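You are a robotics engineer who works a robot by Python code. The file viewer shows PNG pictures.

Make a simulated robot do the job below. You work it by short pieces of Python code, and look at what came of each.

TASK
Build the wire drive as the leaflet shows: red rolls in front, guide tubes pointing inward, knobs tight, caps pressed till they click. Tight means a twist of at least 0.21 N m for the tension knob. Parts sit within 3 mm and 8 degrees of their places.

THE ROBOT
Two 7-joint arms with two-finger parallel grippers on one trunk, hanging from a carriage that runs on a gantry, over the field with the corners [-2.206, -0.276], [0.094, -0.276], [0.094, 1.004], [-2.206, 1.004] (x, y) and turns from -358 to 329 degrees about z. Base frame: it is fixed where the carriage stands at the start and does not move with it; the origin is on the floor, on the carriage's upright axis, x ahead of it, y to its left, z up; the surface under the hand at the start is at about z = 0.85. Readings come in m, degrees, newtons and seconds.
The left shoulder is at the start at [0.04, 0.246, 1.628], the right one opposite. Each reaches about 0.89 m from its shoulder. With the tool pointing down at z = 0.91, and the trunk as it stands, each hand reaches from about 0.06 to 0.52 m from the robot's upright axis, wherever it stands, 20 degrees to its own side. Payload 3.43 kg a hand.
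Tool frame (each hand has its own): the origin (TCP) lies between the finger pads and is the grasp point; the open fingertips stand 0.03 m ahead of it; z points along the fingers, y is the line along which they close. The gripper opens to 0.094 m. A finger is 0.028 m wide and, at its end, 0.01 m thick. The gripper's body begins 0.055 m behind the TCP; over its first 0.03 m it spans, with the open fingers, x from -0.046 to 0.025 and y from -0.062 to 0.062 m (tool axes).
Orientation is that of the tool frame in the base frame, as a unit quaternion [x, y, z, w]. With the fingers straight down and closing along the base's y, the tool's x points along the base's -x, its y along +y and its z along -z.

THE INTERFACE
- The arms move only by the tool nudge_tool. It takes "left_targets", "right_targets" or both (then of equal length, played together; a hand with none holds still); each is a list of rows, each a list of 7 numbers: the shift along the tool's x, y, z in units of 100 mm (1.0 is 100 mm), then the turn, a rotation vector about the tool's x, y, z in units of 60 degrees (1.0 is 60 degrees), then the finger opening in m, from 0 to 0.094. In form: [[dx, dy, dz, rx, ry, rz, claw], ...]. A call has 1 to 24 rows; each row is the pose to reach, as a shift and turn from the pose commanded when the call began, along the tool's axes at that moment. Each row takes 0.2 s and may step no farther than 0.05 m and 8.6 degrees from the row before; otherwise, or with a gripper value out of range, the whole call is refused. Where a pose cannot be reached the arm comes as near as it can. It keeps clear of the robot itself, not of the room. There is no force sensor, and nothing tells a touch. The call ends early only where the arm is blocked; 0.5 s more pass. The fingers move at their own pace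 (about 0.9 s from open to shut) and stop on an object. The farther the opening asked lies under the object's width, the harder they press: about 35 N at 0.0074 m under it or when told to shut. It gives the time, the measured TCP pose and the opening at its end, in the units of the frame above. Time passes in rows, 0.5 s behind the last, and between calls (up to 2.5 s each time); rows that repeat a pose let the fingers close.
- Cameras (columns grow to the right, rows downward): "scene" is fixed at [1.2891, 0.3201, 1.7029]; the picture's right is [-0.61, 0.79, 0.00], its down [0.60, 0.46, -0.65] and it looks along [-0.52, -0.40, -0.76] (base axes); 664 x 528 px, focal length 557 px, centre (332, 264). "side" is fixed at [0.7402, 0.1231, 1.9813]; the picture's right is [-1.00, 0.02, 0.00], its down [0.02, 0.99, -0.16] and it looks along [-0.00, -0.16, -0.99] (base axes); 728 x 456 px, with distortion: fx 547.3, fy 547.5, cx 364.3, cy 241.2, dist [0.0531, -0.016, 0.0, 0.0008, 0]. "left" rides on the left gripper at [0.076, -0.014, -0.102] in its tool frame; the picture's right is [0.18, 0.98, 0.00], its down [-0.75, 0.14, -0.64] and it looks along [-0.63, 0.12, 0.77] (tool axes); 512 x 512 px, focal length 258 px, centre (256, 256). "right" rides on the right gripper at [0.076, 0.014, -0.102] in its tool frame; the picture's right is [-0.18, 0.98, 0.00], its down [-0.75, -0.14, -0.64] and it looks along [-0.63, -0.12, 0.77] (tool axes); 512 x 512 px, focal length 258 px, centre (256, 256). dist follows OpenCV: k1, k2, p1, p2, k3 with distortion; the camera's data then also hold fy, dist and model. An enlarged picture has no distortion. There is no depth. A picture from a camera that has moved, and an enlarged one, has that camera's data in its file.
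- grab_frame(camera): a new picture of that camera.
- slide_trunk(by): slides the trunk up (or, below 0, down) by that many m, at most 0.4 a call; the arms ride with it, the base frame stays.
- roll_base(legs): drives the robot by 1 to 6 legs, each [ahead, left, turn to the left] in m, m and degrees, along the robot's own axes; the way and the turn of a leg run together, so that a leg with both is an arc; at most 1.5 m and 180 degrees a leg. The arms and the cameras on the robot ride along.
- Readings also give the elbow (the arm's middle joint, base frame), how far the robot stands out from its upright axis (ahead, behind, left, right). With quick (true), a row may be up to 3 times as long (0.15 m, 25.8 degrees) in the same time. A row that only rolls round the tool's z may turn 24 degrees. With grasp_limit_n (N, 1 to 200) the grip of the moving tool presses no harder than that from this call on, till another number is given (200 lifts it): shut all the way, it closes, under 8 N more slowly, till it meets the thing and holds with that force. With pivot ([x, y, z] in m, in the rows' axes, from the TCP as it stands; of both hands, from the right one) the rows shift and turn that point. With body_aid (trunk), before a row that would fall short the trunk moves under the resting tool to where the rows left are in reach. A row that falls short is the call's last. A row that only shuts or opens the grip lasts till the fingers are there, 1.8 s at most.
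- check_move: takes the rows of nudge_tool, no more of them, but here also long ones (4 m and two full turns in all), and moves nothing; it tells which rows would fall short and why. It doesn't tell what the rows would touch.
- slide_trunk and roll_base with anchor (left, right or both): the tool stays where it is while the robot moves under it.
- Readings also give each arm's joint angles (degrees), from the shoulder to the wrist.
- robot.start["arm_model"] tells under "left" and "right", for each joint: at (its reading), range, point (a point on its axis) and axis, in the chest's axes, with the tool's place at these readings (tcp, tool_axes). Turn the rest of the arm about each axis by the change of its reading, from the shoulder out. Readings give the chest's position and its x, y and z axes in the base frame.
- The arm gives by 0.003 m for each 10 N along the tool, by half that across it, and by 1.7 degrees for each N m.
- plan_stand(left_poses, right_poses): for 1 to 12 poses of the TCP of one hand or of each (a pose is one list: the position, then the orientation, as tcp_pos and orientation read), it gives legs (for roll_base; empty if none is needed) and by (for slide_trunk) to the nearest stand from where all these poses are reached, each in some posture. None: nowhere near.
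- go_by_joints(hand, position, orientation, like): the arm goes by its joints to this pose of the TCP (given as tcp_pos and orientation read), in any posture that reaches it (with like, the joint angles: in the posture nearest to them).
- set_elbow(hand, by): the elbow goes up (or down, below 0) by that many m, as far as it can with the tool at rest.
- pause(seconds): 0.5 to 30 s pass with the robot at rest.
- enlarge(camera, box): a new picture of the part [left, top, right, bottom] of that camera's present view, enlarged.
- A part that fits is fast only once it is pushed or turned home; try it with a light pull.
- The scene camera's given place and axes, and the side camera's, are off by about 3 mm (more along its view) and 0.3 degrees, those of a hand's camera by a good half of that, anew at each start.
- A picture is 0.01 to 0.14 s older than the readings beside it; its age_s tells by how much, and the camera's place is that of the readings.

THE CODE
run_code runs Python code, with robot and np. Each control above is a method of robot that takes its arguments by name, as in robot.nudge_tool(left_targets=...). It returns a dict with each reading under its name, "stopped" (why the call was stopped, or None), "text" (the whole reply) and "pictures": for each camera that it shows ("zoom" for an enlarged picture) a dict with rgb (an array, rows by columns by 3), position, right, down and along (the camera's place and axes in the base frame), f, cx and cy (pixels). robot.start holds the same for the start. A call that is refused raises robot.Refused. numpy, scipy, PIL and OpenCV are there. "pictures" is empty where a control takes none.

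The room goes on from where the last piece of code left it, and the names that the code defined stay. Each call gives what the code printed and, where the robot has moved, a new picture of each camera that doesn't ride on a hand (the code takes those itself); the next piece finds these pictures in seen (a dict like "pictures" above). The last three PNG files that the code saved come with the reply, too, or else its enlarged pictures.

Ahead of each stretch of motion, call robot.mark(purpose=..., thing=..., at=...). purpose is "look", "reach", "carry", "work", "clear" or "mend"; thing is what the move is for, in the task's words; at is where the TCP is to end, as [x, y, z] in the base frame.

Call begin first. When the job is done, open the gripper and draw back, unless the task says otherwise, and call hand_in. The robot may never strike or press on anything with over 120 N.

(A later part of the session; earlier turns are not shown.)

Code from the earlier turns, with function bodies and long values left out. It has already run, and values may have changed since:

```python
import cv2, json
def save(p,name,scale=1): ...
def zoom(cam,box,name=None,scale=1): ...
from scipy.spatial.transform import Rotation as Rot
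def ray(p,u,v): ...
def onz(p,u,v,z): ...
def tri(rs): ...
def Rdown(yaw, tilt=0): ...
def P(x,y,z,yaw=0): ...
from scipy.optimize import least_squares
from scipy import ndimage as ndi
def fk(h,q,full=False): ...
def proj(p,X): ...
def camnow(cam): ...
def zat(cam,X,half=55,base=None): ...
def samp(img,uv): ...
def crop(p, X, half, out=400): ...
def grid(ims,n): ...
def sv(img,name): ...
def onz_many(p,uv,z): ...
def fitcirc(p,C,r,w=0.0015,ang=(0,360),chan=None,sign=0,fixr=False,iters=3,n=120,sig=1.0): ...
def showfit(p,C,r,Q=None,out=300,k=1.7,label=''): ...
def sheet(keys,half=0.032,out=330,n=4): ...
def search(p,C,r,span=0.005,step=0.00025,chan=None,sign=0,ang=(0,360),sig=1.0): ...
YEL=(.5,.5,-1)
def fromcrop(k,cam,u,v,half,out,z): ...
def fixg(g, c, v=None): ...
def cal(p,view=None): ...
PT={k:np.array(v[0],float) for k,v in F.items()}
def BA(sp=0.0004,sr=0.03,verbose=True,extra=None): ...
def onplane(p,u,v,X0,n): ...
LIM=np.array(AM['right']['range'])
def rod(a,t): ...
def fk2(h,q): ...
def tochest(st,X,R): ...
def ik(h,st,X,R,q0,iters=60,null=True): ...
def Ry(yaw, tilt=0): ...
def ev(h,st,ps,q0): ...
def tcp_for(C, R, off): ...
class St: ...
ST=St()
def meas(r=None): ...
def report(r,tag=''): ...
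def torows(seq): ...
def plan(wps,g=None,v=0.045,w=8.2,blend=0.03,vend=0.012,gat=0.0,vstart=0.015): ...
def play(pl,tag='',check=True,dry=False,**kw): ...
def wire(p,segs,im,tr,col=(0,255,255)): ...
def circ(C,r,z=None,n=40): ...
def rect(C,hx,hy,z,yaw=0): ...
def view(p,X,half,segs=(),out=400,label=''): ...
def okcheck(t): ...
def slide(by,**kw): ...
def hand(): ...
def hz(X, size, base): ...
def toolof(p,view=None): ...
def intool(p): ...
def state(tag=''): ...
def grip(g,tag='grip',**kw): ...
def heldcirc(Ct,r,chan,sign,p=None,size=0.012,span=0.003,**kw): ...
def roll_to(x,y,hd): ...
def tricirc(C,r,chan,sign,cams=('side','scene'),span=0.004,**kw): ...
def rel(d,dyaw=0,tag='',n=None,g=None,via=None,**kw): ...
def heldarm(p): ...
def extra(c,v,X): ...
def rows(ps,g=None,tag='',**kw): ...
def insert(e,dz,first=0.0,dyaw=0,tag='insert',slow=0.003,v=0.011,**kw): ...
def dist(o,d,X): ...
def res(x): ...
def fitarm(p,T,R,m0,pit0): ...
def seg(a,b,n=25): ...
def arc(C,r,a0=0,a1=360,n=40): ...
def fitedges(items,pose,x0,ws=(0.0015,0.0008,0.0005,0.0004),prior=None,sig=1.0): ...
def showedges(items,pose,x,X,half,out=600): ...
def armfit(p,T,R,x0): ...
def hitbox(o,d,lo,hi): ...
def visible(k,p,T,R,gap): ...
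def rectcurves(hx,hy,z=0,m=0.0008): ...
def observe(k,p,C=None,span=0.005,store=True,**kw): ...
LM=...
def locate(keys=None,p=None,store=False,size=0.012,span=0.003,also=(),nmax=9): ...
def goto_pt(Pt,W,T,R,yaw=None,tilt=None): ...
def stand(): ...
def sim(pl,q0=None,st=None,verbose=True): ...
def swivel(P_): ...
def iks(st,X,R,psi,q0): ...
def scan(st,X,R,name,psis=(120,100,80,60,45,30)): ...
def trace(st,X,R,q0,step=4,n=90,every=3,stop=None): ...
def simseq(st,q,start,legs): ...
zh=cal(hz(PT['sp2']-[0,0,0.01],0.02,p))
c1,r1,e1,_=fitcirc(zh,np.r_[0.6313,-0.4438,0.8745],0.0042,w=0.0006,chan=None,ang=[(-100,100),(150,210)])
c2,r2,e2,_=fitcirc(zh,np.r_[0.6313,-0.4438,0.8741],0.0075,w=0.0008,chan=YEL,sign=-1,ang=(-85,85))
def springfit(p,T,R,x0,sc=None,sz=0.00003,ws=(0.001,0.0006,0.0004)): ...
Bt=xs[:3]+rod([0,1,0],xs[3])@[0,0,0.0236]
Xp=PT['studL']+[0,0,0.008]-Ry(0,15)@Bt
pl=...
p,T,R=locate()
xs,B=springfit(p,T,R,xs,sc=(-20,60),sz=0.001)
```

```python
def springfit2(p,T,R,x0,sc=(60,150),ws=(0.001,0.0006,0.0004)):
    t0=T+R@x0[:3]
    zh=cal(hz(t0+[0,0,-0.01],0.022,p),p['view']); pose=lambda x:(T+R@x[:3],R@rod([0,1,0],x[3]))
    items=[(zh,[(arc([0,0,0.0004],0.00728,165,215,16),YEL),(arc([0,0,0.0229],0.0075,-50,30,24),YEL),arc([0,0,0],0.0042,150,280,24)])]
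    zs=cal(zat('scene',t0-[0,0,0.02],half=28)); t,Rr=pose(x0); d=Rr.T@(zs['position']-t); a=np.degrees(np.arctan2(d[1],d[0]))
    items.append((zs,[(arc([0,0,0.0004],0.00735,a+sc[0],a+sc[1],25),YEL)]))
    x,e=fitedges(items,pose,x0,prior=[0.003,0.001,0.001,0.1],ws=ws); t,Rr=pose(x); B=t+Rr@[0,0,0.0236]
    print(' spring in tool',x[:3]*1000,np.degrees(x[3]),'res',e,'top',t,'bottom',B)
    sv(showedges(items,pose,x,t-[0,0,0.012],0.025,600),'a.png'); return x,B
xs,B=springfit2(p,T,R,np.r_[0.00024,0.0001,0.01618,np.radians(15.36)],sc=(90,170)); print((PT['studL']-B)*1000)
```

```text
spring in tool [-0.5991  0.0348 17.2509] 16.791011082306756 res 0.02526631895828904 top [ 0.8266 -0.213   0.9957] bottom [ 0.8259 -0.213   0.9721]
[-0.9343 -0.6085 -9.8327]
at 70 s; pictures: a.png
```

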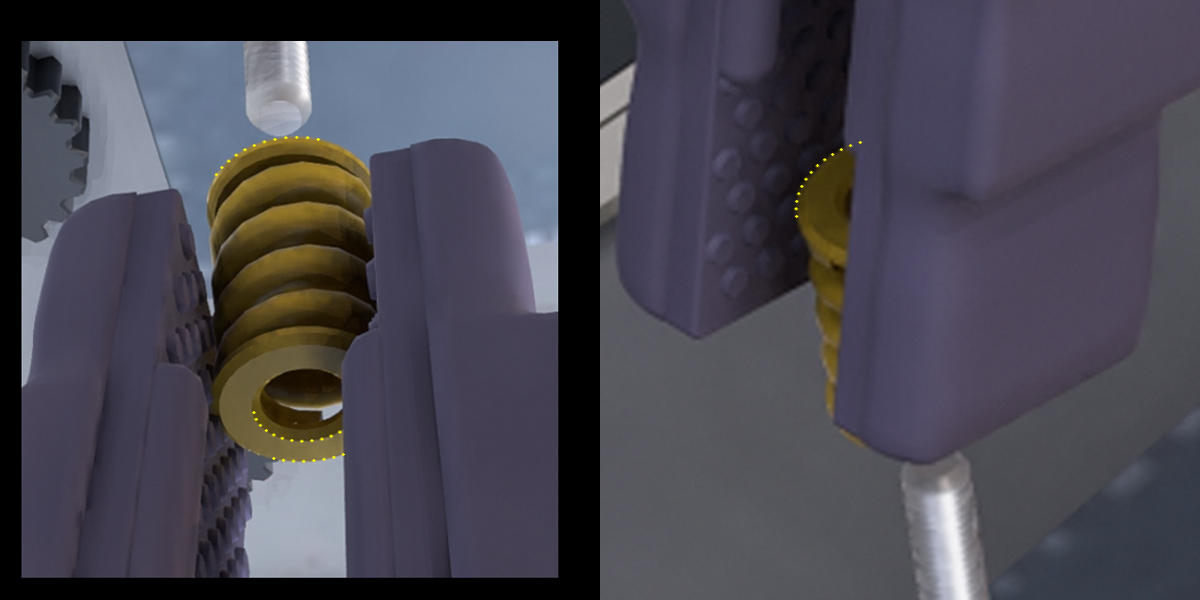

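```python
Bt=xs[:3]+rod([0,1,0],xs[3])@[0,0,0.0236]
insert([-0.001,-0.0006],0.0255,first=0.003,v=0.007)
p,T,R=locate(); B=T+R@Bt; print((PT['studL']-B)*1000)
xs,B=springfit2(p,T,R,xs,sc=(90,170)); print((PT['studL']-B)*1000)
```

```text
insert t 71.7 tcp [ 0.8192 -0.214   0.9843] dev mm [-1.   0.3  0.2] deg [ 0.13 -0.06 -0.1 ] gap 0.0142 q [8.4, 19.6, 33.1, 74.6, -35.8, -74.7, 46.1] el [ 0.43 -0.31  1.19] 
 locate [ 0.8195 -0.2139  0.9847] dev [-0.71  0.38  0.63] [ 0.04 -0.13 -0.13] noise [-0.8 -0.1 -0.4] [-0.12 -0.06 -0.08] ['studR', 'pinL', 'pinR', 'shL', 'slotC', 'slotL', 'g2', 'grey2'] max res 0.17 dropped []
[ 1.1138  0.2531 17.6664]
 spring in tool [-0.6304  0.0015 17.2926] 16.910833039446935 res 0.022428200025413042 top [ 0.8246 -0.2139  0.9682] bottom [ 0.8239 -0.2139  0.9446]
[ 1.1221  0.2863 17.697 ]
at 72 s; pictures: scene, side, a.png
```

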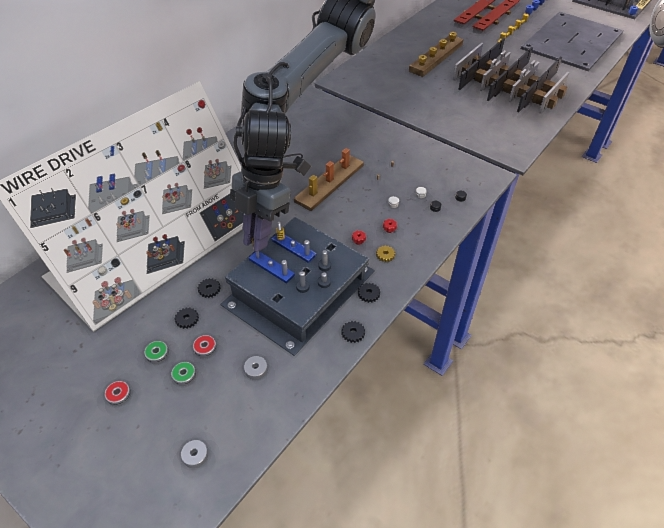

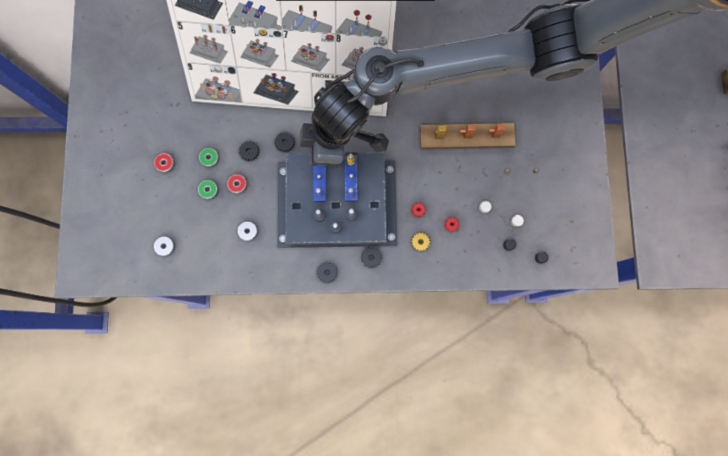

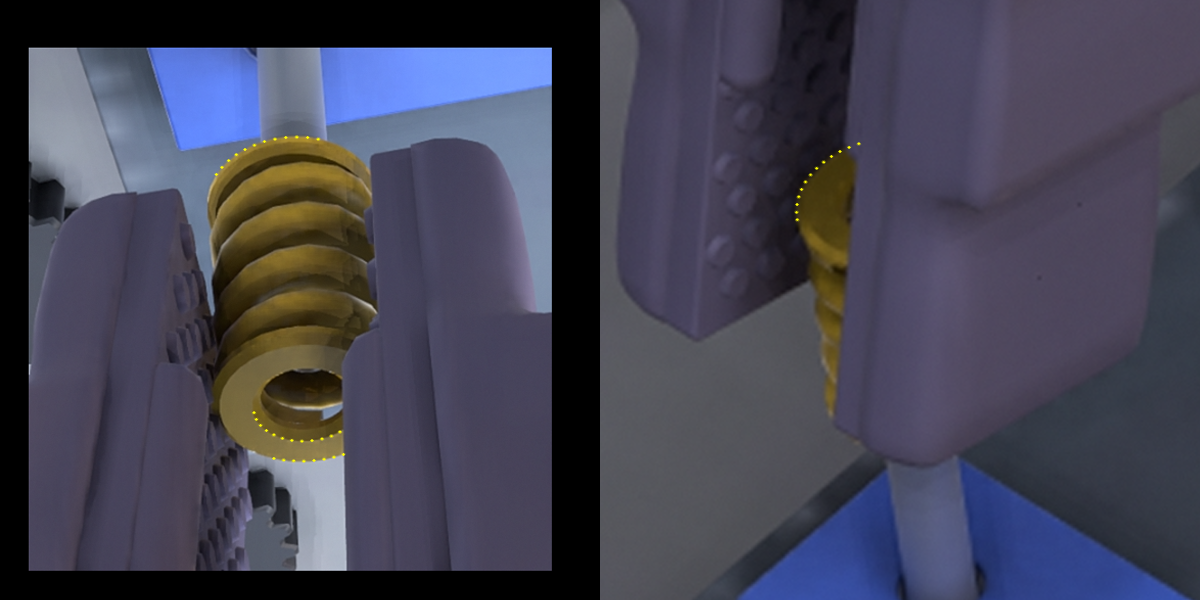

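```python
rows([(0.0007,0.0002,0),(0.0011,0.0003,-0.001),(0.0013,0.0003,-0.0025),(0.0013,0.0003,-0.004)],tag='step')
p,T,R=locate(); B=T+R@Bt; print((PT['studL']-B)*1000)
xs,B=springfit2(p,T,R,xs,sc=(90,170)); print((PT['studL']-B)*1000)
```

```text
step t 72.8 tcp [ 0.8215 -0.2129  0.9802] dev mm [0.  1.1 0.1] deg [ 0.13 -0.06 -0.1 ] gap 0.0142 q [8.4, 19.9, 32.5, 73.8, -35.2, -74.0, 46.1] el [ 0.43 -0.31  1.19] 
 locate [ 0.8202 -0.2135  0.9809] dev [-1.23  0.48  0.84] [ 0.04 -0.09 -0.18] noise [-0.9  0.5  0.4] [-0.07 -0.09 -0.06] ['pinL', 'studR', 'pinR', 'shL', 'slotC', 'slotL', 'g2', 'grey2'] max res 0.11 dropped []
[ 0.3666 -0.1409 21.4549]
 spring in tool [-0.6336  0.0501 17.2985] 16.916698888411098 res 0.025479832353305067 top [ 0.8254 -0.2135  0.9644] bottom [ 0.8246 -0.2134  0.9408]
[ 0.3726 -0.1563 21.4903]
at 73 s; pictures: scene, side, a.png
```

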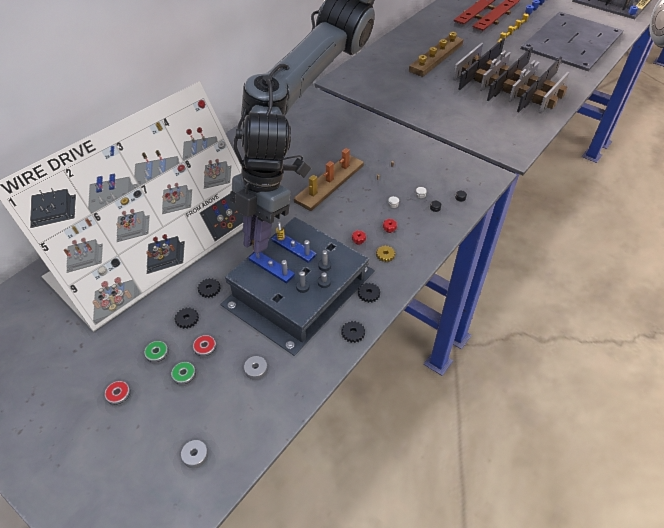

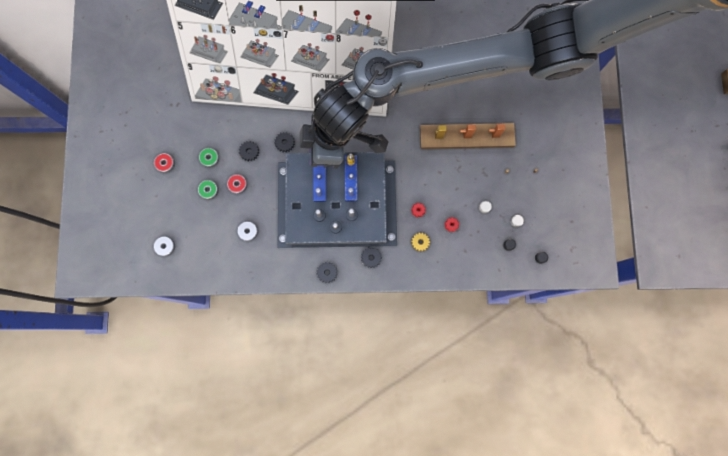

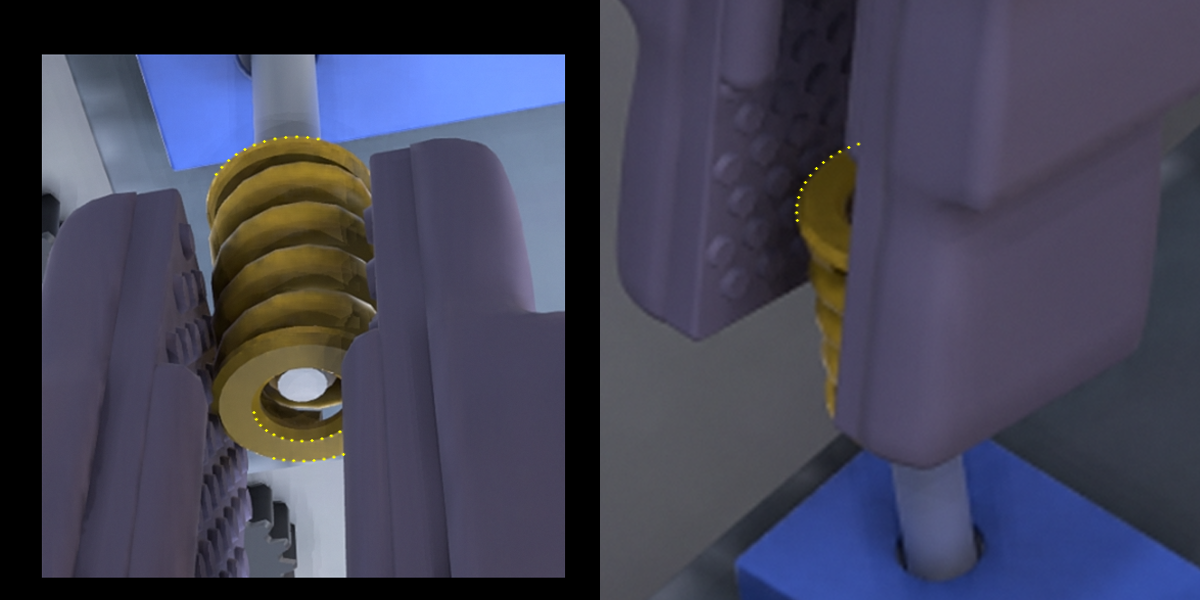

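```python
rows([(0.0002,-0.0001,-0.005),(0.0003,-0.0001,-0.011),(0.0003,-0.0001,-0.016),(0.0003,-0.0001,-0.0192)],tag='seat')
p,T,R=locate(); print(T+R@Bt)
robot.mark(purpose='clear',thing='second spring',at=[0.82,-0.2135,1.0])
grip(0.046)
def phase(p,C,N,rho,chan,sign=1,mask=None):
    a=np.radians(np.arange(0,360,1.)); img=cv2.GaussianBlur(p['rgb'].astype(np.float32),(0,0),0.7); out=0
    for r_ in rho:
        X=np.c_[C[0]+r_*np.cos(a),C[1]+r_*np.sin(a),np.full(360,C[2])]; v=samp(img,proj(p,X)[None])[0]@np.array(chan,float)*sign
        v=v-ndi.uniform_filter1d(v,int(round(360/N)),mode='wrap')
        if mask is not None: v=v*mask(np.degrees(a))
        out=out+(v*np.exp(1j*N*a)).sum()
    return np.degrees(np.angle(out))/N%(360/N),abs(out)/360/len(rho)
PH={}
for k in('knob1','knob2'):
    z=cal(zat('side',PT[k],half=35)); PH[k],amp=phase(z,PT[k],9,[0.0122,0.0126,0.013],(0,1,1)); print(k,PH[k],amp)
    sv(view(z,PT[k],0.02,[np.array([PT[k],PT[k]+0.015*np.array([np.cos(np.radians(PH[k]+40*i)),np.sin(np.radians(PH[k]+40*i)),0])]) for i in range(9)]+[circ(PT[k],.015,PT[k][2]-0.0015)],500),'a.png' if k=='knob1' else 'b.png')
zs=zat('scene',PT['studL']-[0.03,0,0.02],half=40); save(zs,'c.png',1.2)
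```

```text
seat t 73.8 tcp [ 0.8213 -0.2129  0.9608] dev mm [-0.5  1.2 -0.1] deg [ 0.01  0.05 -0.11] gap 0.0142 q [8.2, 21.1, 29.8, 70.3, -32.5, -70.5, 45.7] el [ 0.44 -0.31  1.19] 
 locate [ 0.8209 -0.2134  0.9609] dev [-0.87  0.66  0.01] [-0.03 -0.04 -0.15] noise [-1.  -1.2 -0.4] [-0.07 -0.06 -0.01] ['pinL', 'studR', 'pinR', 'shL', 'grey2'] max res 0.1 dropped [('slotL', np.float64(0.27)), ('slotC', np.float64(0.2))]
[ 0.8252 -0.2134  0.9208]
grip t 74.8 tcp [ 0.8226 -0.2137  0.9606] dev mm [ 0.8  0.4 -0.3] deg [ 0.01  0.05 -0.11] gap 0.0458 q [8.3, 21.1, 29.8, 70.1, -32.5, -70.5, 45.6] el [ 0.44 -0.31  1.19] 
knob1 33.423731486939786 10.104762577985802
knob2 27.86512824700192 9.028903862357986
at 75 s; pictures: scene, side, a.png, b.png, c.png
```

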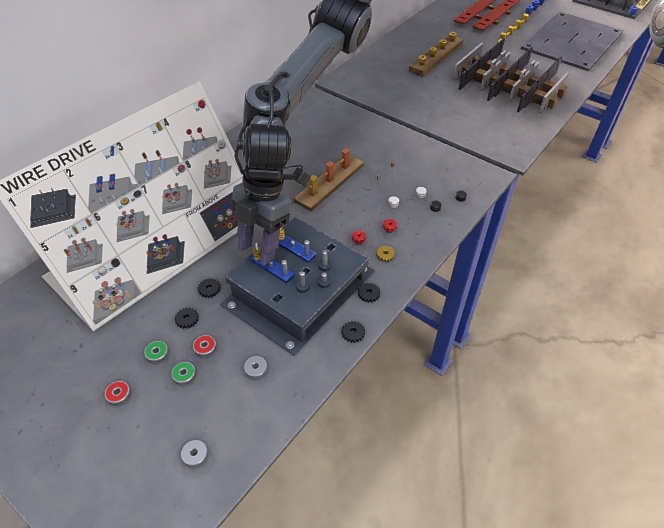

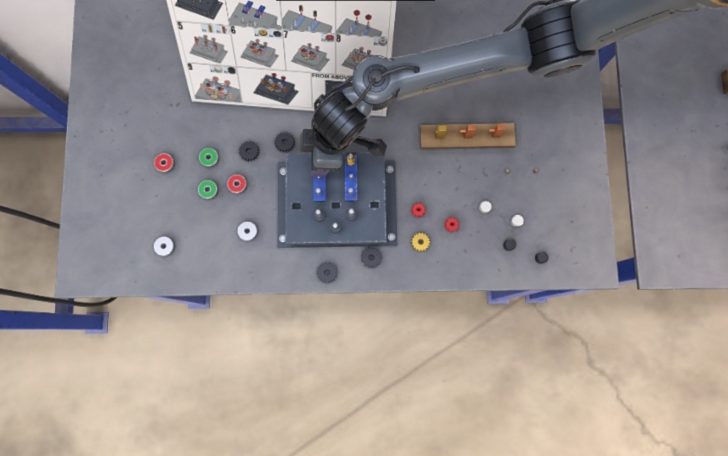

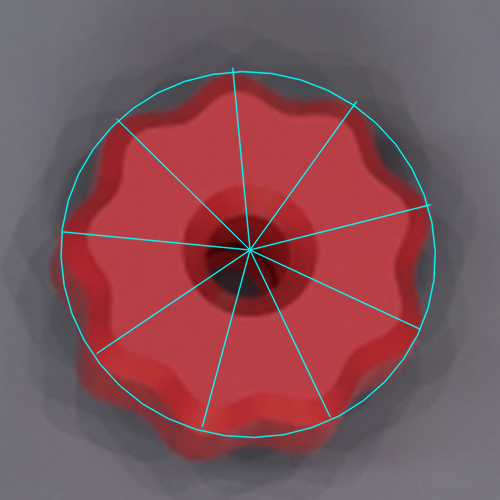

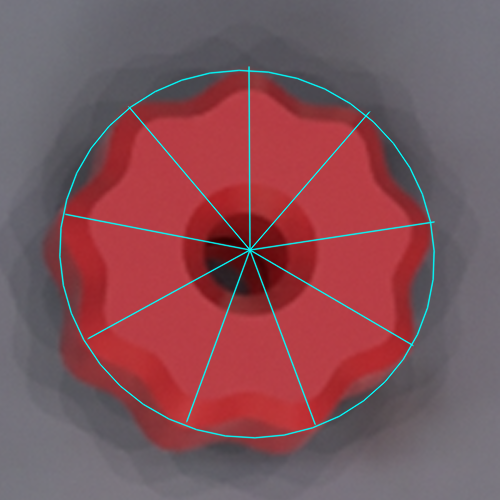

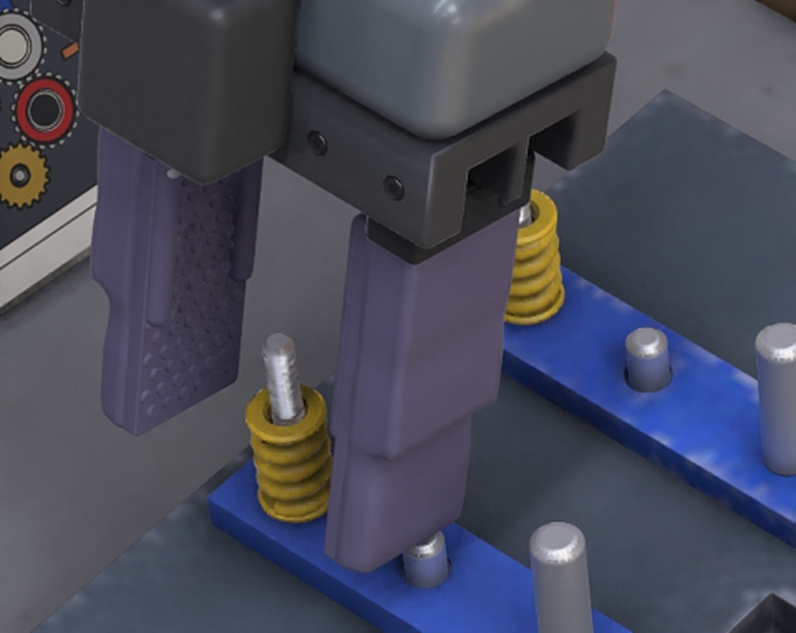

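```python
r=slide(0.042)
LM-={'knob1'}
K=PT['knob1']; yk=PH['knob1']-90+20*8; print(yk)
legs=[('knob1',[(.815,-.21,1.012,5,13),(.70,-.16,1.005,55,3),(K[0]+0.005,K[1],.96,yk-5,0),(K[0],K[1],.918,yk,0)]),('down',[(K[0],K[1],.892,yk,0)]),('stud',[(K[0],K[1],.95,yk,0),(.70,-.17,1.02,yk+40,0),(.82,-.214,1.03,190,0),(.825,-.214,1.012,190,0)]),('on',[(.825,-.214,.995,190,0)]),('turn',[(.825,-.214,.99,30,0)]),('turn',[(.825,-.214,.987,-170,0)])]
q=simseq(stand(),ST.r['right_joint angles'],(*ST.X,ST.yaw,ST.tilt),legs)
o=sim(plan(legs[0][1]))
```

```text
slide t 76.0 tcp [ 0.8212 -0.2123  1.002 ] dev mm [-0.6  1.8 -0.9] deg [ 0.01  0.05 -0.11] gap 0.0459 q [8.2, 21.7, 29.3, 70.0, -33.9, -70.1, 47.5] el [ 0.44 -0.31  1.23] 
chest [0.089, -0.1212, 1.54] [0.09, -0.1222, 45.0] [-0.693, 0.088] [0.3586, 0.4625, 1.1102]
103.42373148693979
knob1    [ -1.  21.   6.  76. -61. -66.  -6.] sw -36 min margin 2 err 0.0 el [ 0.4  -0.34  1.23] el ymin -0.34 step 9.0 
down     [  0.  23.   1.  71. -53. -61. -10.] sw -40 min margin 27 err 0.0 el [ 0.41 -0.34  1.23] el ymin -0.34 step 3.0 
stud     [ 33.  47. -22.  40. -72. -35. -90.] sw -83 min margin 0 err 0.0147 el [ 0.57 -0.33  1.36] el ymin -0.38 step 15.0 
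on       [ 34.  46. -23.  36. -68. -35. -94.] sw -86 min margin 14 err 0.0 el [ 0.57 -0.32  1.35] el ymin -0.32 step 2.0 
turn     [ 24.  33.  20.  42. -58. -68.  37.] sw -39 min margin 16 err 0.0 el [ 0.53 -0.31  1.3 ] el ymin -0.32 step 7.0 
turn     [ 26.  14.  36.  53.  28. -81. 150.] sw 11 min margin 22 err 0.0 el [ 0.48 -0.23  1.26] el ymin -0.3 step 5.0 
[ 0.808 -0.207  1.01   7.547 12.681] [  9.  20.  33.  72. -42. -73.  44.] 0.0 [ 0.44 -0.31  1.23] 
[ 0.791 -0.2    1.01  15.364 10.933] [  9.  18.  35.  74. -48. -75.  41.] 0.0 [ 0.43 -0.3   1.23] 
[ 0.773 -0.192  1.009 23.217  9.357] [  9.  16.  37.  75. -55. -77.  38.] 0.0 [ 0.42 -0.3   1.23] 
[ 0.755 -0.184  1.008 31.072  7.786] [  9.  15.  38.  76. -61. -79.  35.] 0.0 [ 0.42 -0.29  1.22] 
[ 0.737 -0.176  1.007 38.926  6.215] [  9.  13.  39.  77. -67. -82.  33.] 0.0 [ 0.41 -0.28  1.22] 
[ 0.719 -0.168  1.006 46.79   4.689] [  9.  11.  40.  77. -73. -84.  30.] 0.0 [ 0.41 -0.27  1.22] 
[ 0.703 -0.161  1.002 54.705  3.465] [  9.  10.  40.  78. -78. -86.  28.] 0.0 [ 0.4  -0.27  1.22] 
[ 0.688 -0.154  0.996 62.664  2.559] [  9.  10.  38.  78. -81. -86.  25.] 0.0 [ 0.4  -0.27  1.22] 
[ 0.674 -0.147  0.989 70.648  1.919] [  7.  11.  34.  78. -82. -84.  21.] 0.0 [ 0.4  -0.28  1.22] 
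[ 0.661 -0.14   0.981 78.639  1.367] [  5.  12.  29.  79. -82. -81.  17.] 0.0 [ 0.39 -0.29  1.22] 
[ 0.648 -0.134  0.972 86.63   0.817] [  3.  14.  24.  79. -80. -78.  13.] 0.0 [ 0.39 -0.3   1.22] 
[ 0.635 -0.128  0.959 94.624  0.31 ] [  1.  16.  18.  80. -76. -74.   7.] 0.0 [ 0.39 -0.31  1.22] 
[  0.625  -0.124   0.935 101.265   0.008] [ -0.  20.  10.  78. -67. -69.  -1.] 0.0 [ 0.4  -0.33  1.22] 
[  0.623  -0.124   0.918 103.424   0.   ] [ -1.  21.   6.  76. -61. -66.  -6.] 0.0 [ 0.4  -0.34  1.23]
at 76 s; pictures: scene, side
```

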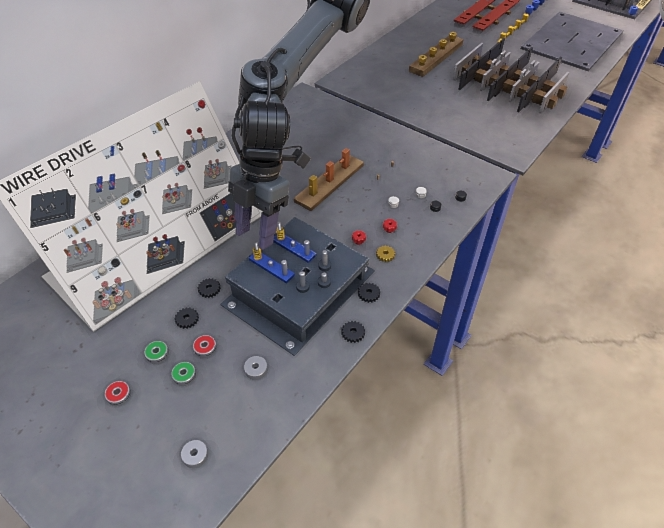

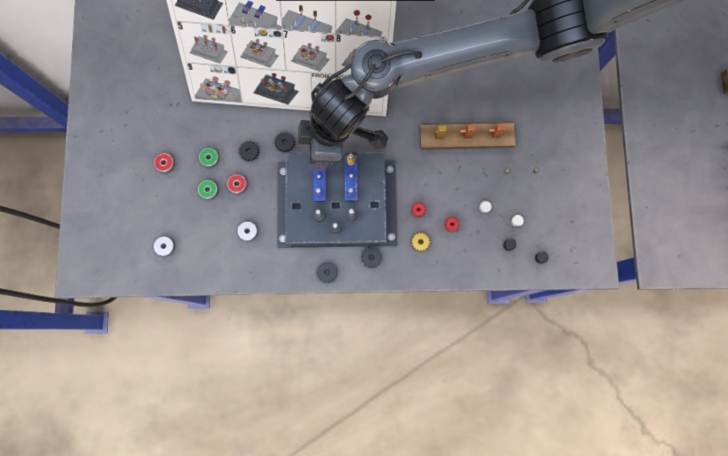

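```python
def ikj5(st,X,R,j5,q0):
    Xc,Rc=tochest(st,X,R)
    def f(q):
        T,Rt,P_,A_=fk2('right',q); return np.r_[(Xc-T)*1000,np.degrees(cv2.Rodrigues(Rc@Rt.T)[0].ravel())*3,(q[4]-j5)*0.3]
    o=least_squares(f,q0,method='lm'); return o.x,np.linalg.norm(o.fun[:6])
def fkw(q,st=None):
    st=st or stand(); Rz=rod([0,0,1],np.radians(st[2])); T,R,P_,A_=fk2('right',q); o=np.array([st[0],st[1],st[3]]); return Rz@T+o,Rz@R,Rz@P_[3]+o
def jplan(X,yaw,tilt=0,j5=0,show=True):
    st=stand(); q0=np.array(ST.r['right_joint angles'],float); S=fk2('right',q0)[2][1]; S=rod([0,0,1],np.radians(st[2]))@S+[st[0],st[1],st[3]]
    az=np.degrees(np.arctan2(X[1]-S[1],X[0]-S[0]))
    g=q0.copy(); g[4]=j5; g[6]=np.clip(az-yaw-j5,-170,170); g[2]=np.clip(st[2]-az,-90,90); g[1]=5
    q,e=ikj5(st,X,Ry(yaw,tilt),j5,g)
    if show:
        print('goal',q.round(0),round(e,2),'margin',np.minimum(q-LIM[:,0],LIM[:,1]-q).min().round(0))
        for t in np.linspace(0,1,9):
            T,R,el=fkw(q0+(q-q0)*t); tips=np.array([T+R@[a,b,0.03] for a in(-.014,.014) for b in(-ST.g/2-.01,ST.g/2+.01)])
            print('  ',T.round(3),'tip z',tips[:,2].min().round(3),'lean',np.degrees(np.arccos(-R[2,2])).round(0),el.round(2))
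    return q
def jgo(X,yaw,tilt,q,tag=''):
    R_=Ry(yaw,tilt); r=robot.go_by_joints(hand='right',position=[float(v) for v in X],orientation=[float(v) for v in Rot.from_matrix(R_).as_quat()],like=[float(v) for v in q])
    ST.X=np.array(X,float);ST.yaw=yaw;ST.tilt=tilt;ST.R=R_; report(r,tag)
    if r['stopped']: print(r['text']); raise RuntimeError('stopped')
yk=PH['knob1']-90+20*10; Xk=np.array([K[0],K[1],1.0]); qk=jplan(Xk,yk)
```

```text
goal [  -5.   -2.   21.   99.    0.  -93. -120.] 0.0 margin 21.0
   [ 0.823 -0.214  1.003] tip z 0.97 lean 15.0 [ 0.44 -0.32  1.24]
   [ 0.803 -0.202  0.997] tip z 0.962 lean 14.0 [ 0.42 -0.31  1.23]
   [ 0.781 -0.19   0.993] tip z 0.956 lean 13.0 [ 0.41 -0.3   1.22]
   [ 0.757 -0.178  0.99 ] tip z 0.953 lean 12.0 [ 0.39 -0.3   1.21]
   [ 0.732 -0.167  0.989] tip z 0.953 lean 10.0 [ 0.37 -0.29  1.21]
   [ 0.706 -0.156  0.989] tip z 0.954 lean 8.0 [ 0.35 -0.29  1.21]
   [ 0.679 -0.145  0.991] tip z 0.958 lean 6.0 [ 0.33 -0.28  1.2 ]
   [ 0.651 -0.134  0.995] tip z 0.963 lean 3.0 [ 0.31 -0.27  1.2 ]
   [ 0.623 -0.124  1.   ] tip z 0.97 lean 0.0 [ 0.29 -0.27  1.2 ]
at 76 s; pictures: none, as the robot has not moved
```

```python
robot.mark(purpose='reach',thing='first tension knob',at=[K[0],K[1],0.892])
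play(plan([(0.80,-0.205,1.01,0,13),(0.68,-0.15,1.005,10,6)],vend=0.035),'leave')
Xk=np.array([K[0],K[1],0.925]); qk=jplan(Xk,yk)
```

```text
leave t 77.4 tcp [ 0.6803 -0.1503  1.0023] dev mm [ 0.3 -0.3 -2.7] deg [ 0.08 -0.21 -0.23] gap 0.0459 q [0.5, 3.2, 34.0, 91.7, -45.5, -86.6, 46.8] el [ 0.34 -0.27  1.2 ] 
goal [  -4.   -1.   21.   85.    0.  -81. -120.] 0.0 margin 22.0
   [ 0.681 -0.15   1.004] tip z 0.972 lean 6.0 [ 0.34 -0.27  1.2 ]
   [ 0.676 -0.144  0.994] tip z 0.962 lean 5.0 [ 0.33 -0.27  1.2 ]
   [ 0.67  -0.139  0.984] tip z 0.952 lean 5.0 [ 0.33 -0.27  1.2 ]
   [ 0.664 -0.134  0.974] tip z 0.942 lean 4.0 [ 0.32 -0.27  1.2 ]
   [ 0.657 -0.13   0.964] tip z 0.932 lean 3.0 [ 0.32 -0.27  1.2 ]
   [ 0.65  -0.128  0.954] tip z 0.922 lean 2.0 [ 0.31 -0.27  1.2 ]
   [ 0.641 -0.125  0.944] tip z 0.913 lean 2.0 [ 0.31 -0.27  1.2 ]
   [ 0.633 -0.124  0.934] tip z 0.904 lean 1.0 [ 0.3  -0.27  1.2 ]
   [ 0.623 -0.124  0.925] tip z 0.895 lean 0.0 [ 0.3  -0.26  1.2 ]
at 77 s; pictures: scene, side
```

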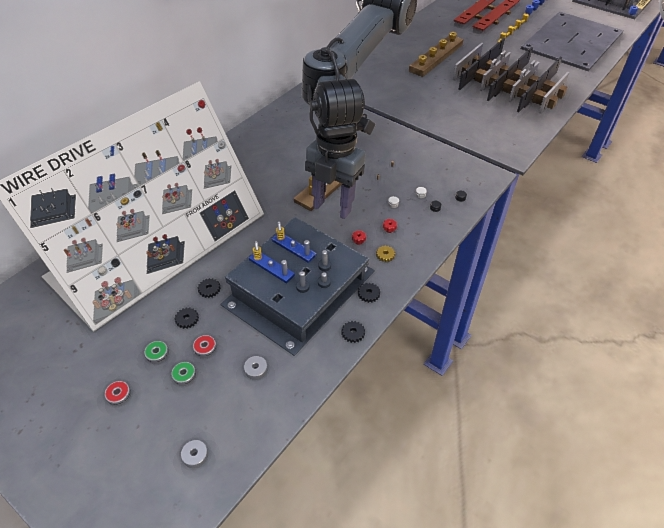

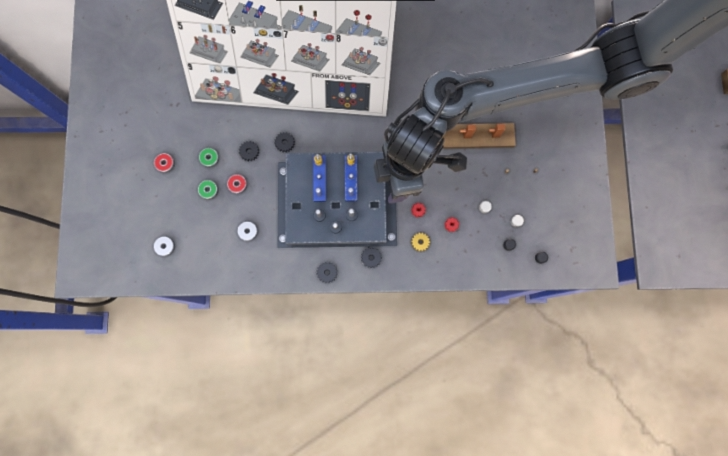

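```python
jgo(Xk,yk,0,qk,'over knob1')
p,T,R=locate(also=['knob1']); save(p,'a.png',1.3); sv(grid(list(ST.ims),5),'b.png')
z=cal(hz(K,0.02,p),p['view']); print(phase(z,K,9,[0.0122,0.0126,0.013],(0,1,1)))
```

```text
over knob1 t 81.4 tcp [ 0.6234 -0.1229  0.9248] dev mm [ 0.3  1.  -0.2] deg [ 0.07 -0.14  0.1 ] gap 0.0459 q [-3.8, -0.7, 21.9, 85.2, -5.3, -81.2, -115.1] el [ 0.3  -0.27  1.2 ] 
 locate [ 0.6227 -0.1235  0.9257] dev [-0.33  0.4   0.73] [ 0.05 -0.12  0.05] noise [-0.2 -1.4 -0.9] [-0.04 -0.04  0.06] ['knob1', 'knob2', 'slotR'] max res 0.06 dropped []
(np.float64(7.624120606144459), np.float64(0.7809498062427068))
at 81 s; pictures: scene, side, a.png, b.png
```

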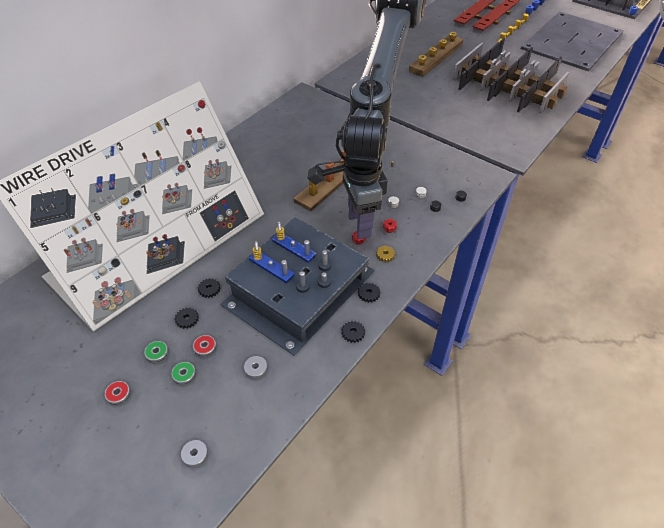

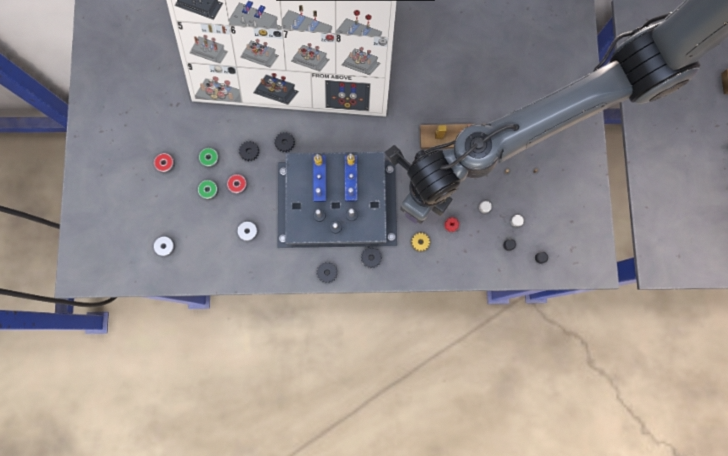

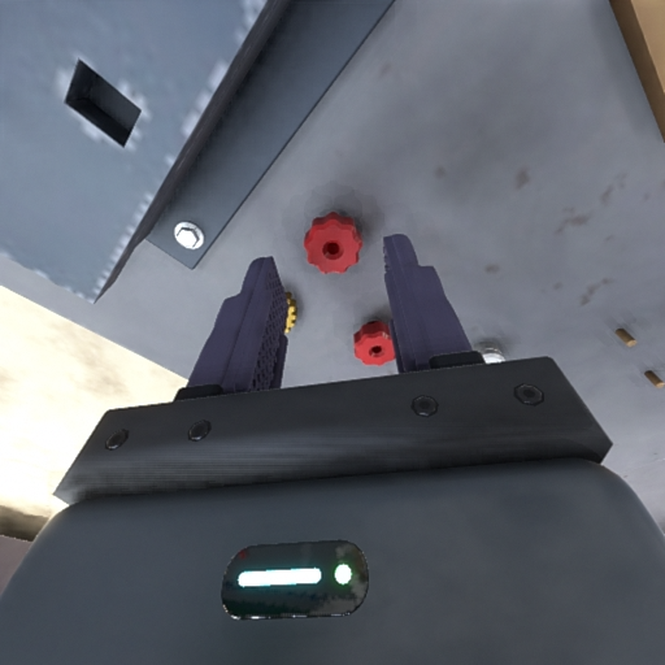

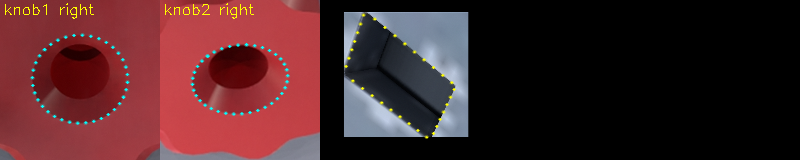

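```python
def aimfor(W,T,k=1.0): return ST.X+(np.array(W)-T)*k+(1-k)*(np.array(W)-ST.X)
Xg=aimfor(K+[0,0,0.0175],T)
play(plan([(*Xg,yk)],vend=0.005),'at knob1')
p,T,R=locate(also=['knob1']); Kt=R.T@(K-T); print('in tool',Kt*1000)
assert abs(Kt[0])<0.002
grip(0.022)
o=heldcirc([Kt[0],0,Kt[2]],0.0054,None,0,span=0.0015); print(o[0]*1000,o[1]*1000); save(hz(K,0.025,hand()),'a.png',1.2)
Kt=o[0]
S=PT['studL']; Xp=S+[0,0,0.022+0.008+Kt[2]]
pl=plan([(ST.X[0],ST.X[1],.94,yk),(.67,-.15,1.015,yk+15),(S[0]-0.012,S[1],1.028,183),(*Xp,185)],blend=[0.03,0.05,0.014],vend=0.005); o=sim(pl)
```

```text
at knob1 t 82.4 tcp [ 0.624  -0.1246  0.8886] dev mm [ 0.6 -0.3 -0.7] deg [ 0.07 -0.14  0.1 ] gap 0.0459 q [-2.3, 0.6, 21.3, 77.3, -5.5, -75.1, -114.4] el [ 0.31 -0.27  1.2 ] 
 locate [ 0.6232 -0.1247  0.8902] dev [-0.17 -0.42  0.84] [ 0.08 -0.14 -0.08] noise [ 0.4 -0.7 -0.5] [-0.01 -0.    0.  ] ['knob1'] max res 0.0 dropped []
in tool [-0.6307 -0.5196 17.6159]
grip t 83.6 tcp [ 0.6239 -0.1246  0.8885] dev mm [ 0.5 -0.3 -0.8] deg [ 0.07 -0.14  0.1 ] gap 0.0271 q [-2.3, 0.6, 21.3, 77.3, -5.5, -75.1, -114.4] el [ 0.31 -0.27  1.2 ] 
[-0.7092 -0.1587 17.6159] 5.418182823914412
[  0.623  -0.124   0.914 143.453   0.   ] [  -3.   -0.   22.   83.   -6.  -80. -114.] 0.0 [ 0.31 -0.27  1.2 ] 
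[  0.633  -0.13    0.954 146.481   0.   ] [  -3.   -1.   24.   90.   -9.  -86. -117.] 0.0 [ 0.3  -0.27  1.2 ] 
[  0.656  -0.142   0.99  153.609   0.   ] [  -1.   -1.   29.   93.  -14.  -92. -124.] 0.0 [ 0.32 -0.26  1.2 ] 
[  0.689  -0.158   1.013 161.376   0.   ] [   4.    1.   34.   91.  -19.  -95. -132.] 0.0 [ 0.34 -0.25  1.2 ] 
[  0.729  -0.176   1.02  168.571   0.   ] [   9.    4.   38.   85.  -23.  -95. -140.] 0.0 [ 0.38 -0.25  1.21] 
[  0.769  -0.194   1.024 175.393   0.   ] [  13.   10.   40.   77.  -26.  -94. -146.] 0.0 [ 0.42 -0.25  1.22] 
[  0.8    -0.208   1.027 180.745   0.   ] [  17.   14.   41.   69.  -28.  -92. -151.] 0.0 [ 0.45 -0.26  1.24] 
[  0.819  -0.214   1.019 183.982   0.   ] [  19.   18.   39.   62.  -29.  -88. -153.] 0.0 [ 0.47 -0.26  1.25] 
[  0.825  -0.214   1.01  185.      0.   ] [  20.   19.   38.   59.  -28.  -86. -154.] 0.0 [ 0.48 -0.27  1.25]
at 84 s; pictures: scene, side, a.png
```

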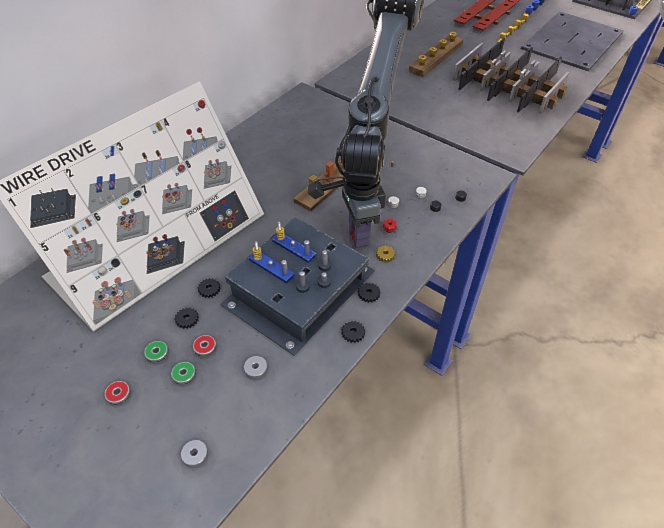

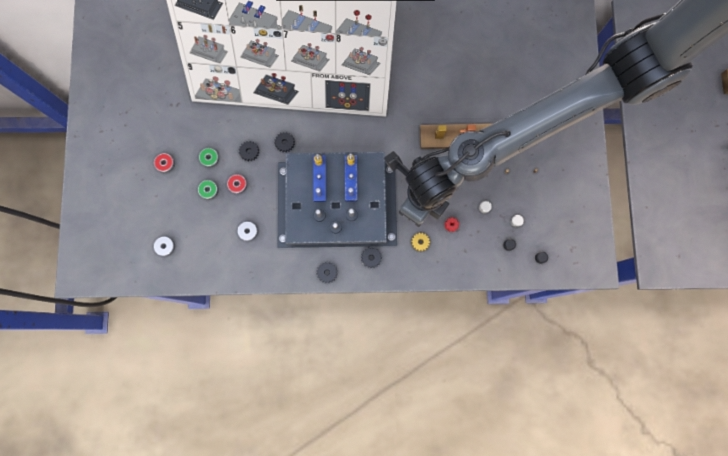

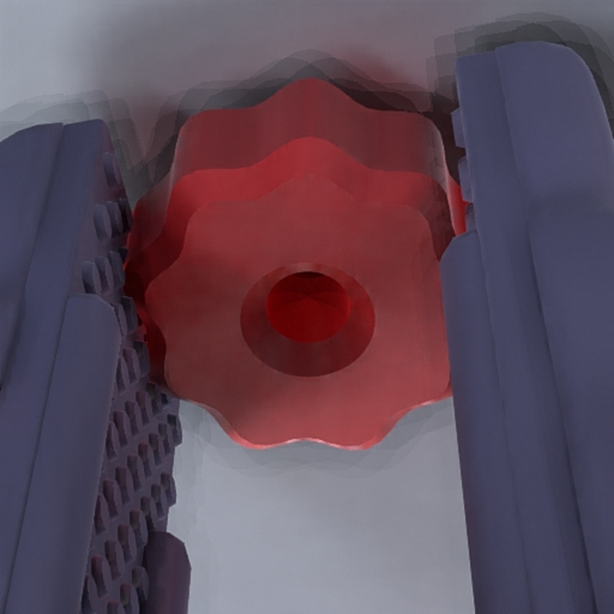

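```python
robot.mark(purpose='carry',thing='first tension knob',at=[S[0],S[1],0.99])
play(pl,'over studL')
p,T,R=locate(); sv(grid(list(ST.ims),5),'b.png')
def knobfit(p,T,R,Kt):
    o=heldcirc(Kt,0.0054,None,0,p,span=0.0015); W=T+R@o[0]
    zs=cal(zat('scene',W-[0,0,0.012],half=26))
    sv(np.hstack([view(zs,W-[0,0,0.015],0.03,[circ(W,0.0054),circ(W,0.009,W[2]-0.022),circ(W,0.0146,W[2]-0.014)],600),view(cal(hz(W-[0,0,.01],0.03,p),p['view']),W-[0,0,0.008],0.028,[circ(W,0.0054)],600)]),'a.png')
    print(' knob in tool',o[0]*1000,o[1]*1000,'top',W); return o[0],W
Kt,W=knobfit(p,T,R,Kt); print((S-(T+R@(Kt+[0,0,0.022])))*1000)
```

```text
over studL t 85.9 tcp [ 0.826  -0.2142  1.0113] dev mm [ 1.  -0.6  1.4] deg [-0.12  0.11 -0.07] gap 0.0271 q [20.7, 20.4, 38.0, 57.5, -31.4, -85.5, -151.0] el [ 0.48 -0.27  1.26] 
 locate [ 0.8251 -0.2142  1.0118] dev [ 0.17 -0.6   1.93] [ 0.01  0.09 -0.09] noise [-1.5 -0.5 -0.8] [ 0.    0.03 -0.1 ] ['studR', 'pinL', 'shL', 'slotC', 'shR', 'shC', 'g2'] max res 0.13 dropped [('studL', np.float64(3.01)), ('slotL', np.float64(0.22))]
 knob in tool [-0.6588 -0.1617 17.6159] 5.417347474687343 top [ 0.8244 -0.2141  0.9942]
[ 0.5628  0.487  -9.9333]
at 86 s; pictures: scene, side, b.png, a.png
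```

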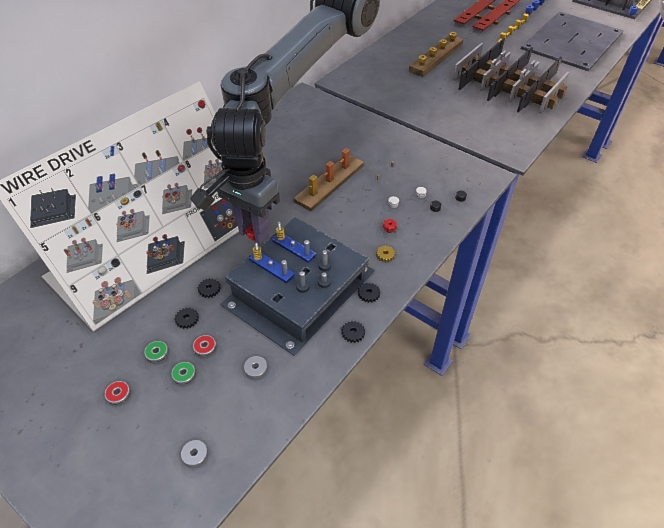

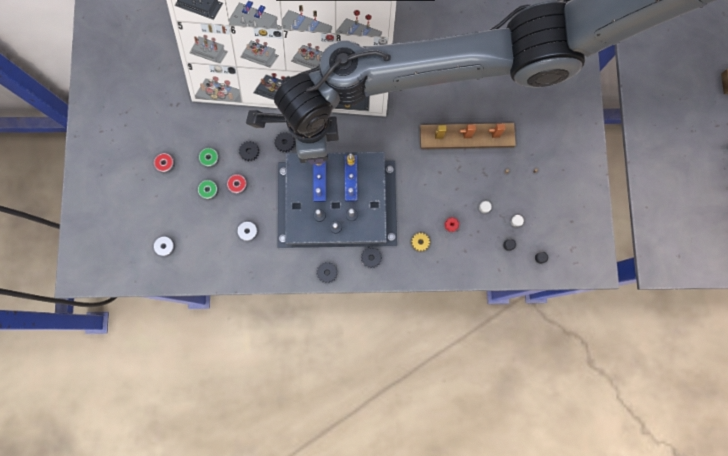

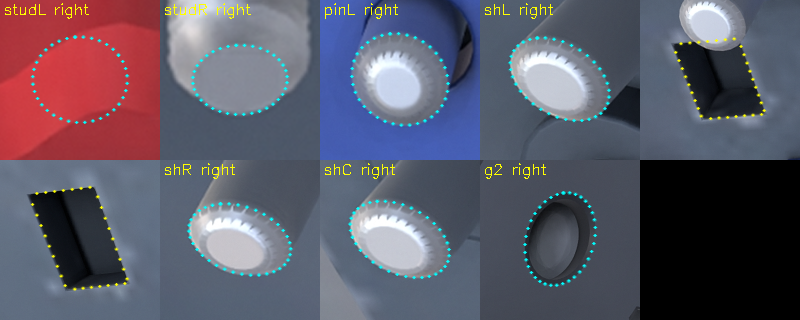

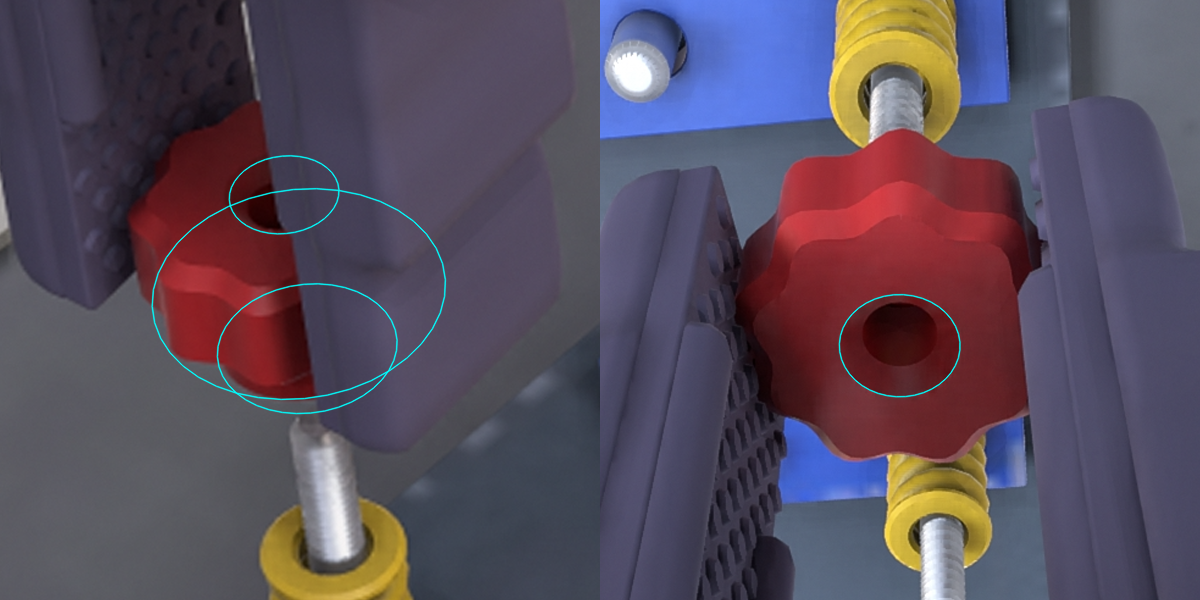

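```python
LM-={'studL'}
insert([0.0005,0.0005],0.016,first=0.003,v=0.005)
p,T,R=locate(); Kt,W=knobfit(p,T,R,Kt); print((S-(T+R@(Kt+[0,0,0.022])))*1000)
```

```text
insert t 87.3 tcp [ 0.8259 -0.2129  0.9941] dev mm [0.4 0.2 0.2] deg [-0.12  0.11 -0.07] gap 0.0271 q [20.7, 21.5, 35.8, 53.6, -30.1, -81.8, -150.8] el [ 0.48 -0.27  1.26] 
 locate [ 0.8247 -0.213   0.9939] dev [-0.74  0.11 -0.01] [-0.05  0.08 -0.16] noise [ 0.  -0.1 -1.8] [-0.03 -0.05 -0.01] ['shL', 'slotC', 'shR', 'shC', 'g2'] max res 0.18 dropped [('studR', np.float64(3.45)), ('slotL', np.float64(0.21))]
 knob in tool [-0.6577 -0.1613 17.6159] 5.418382951996265 top [ 0.824  -0.2129  0.9763]
[ 0.9693 -0.6791  8.0081]
at 87 s; pictures: scene, side, a.png
```

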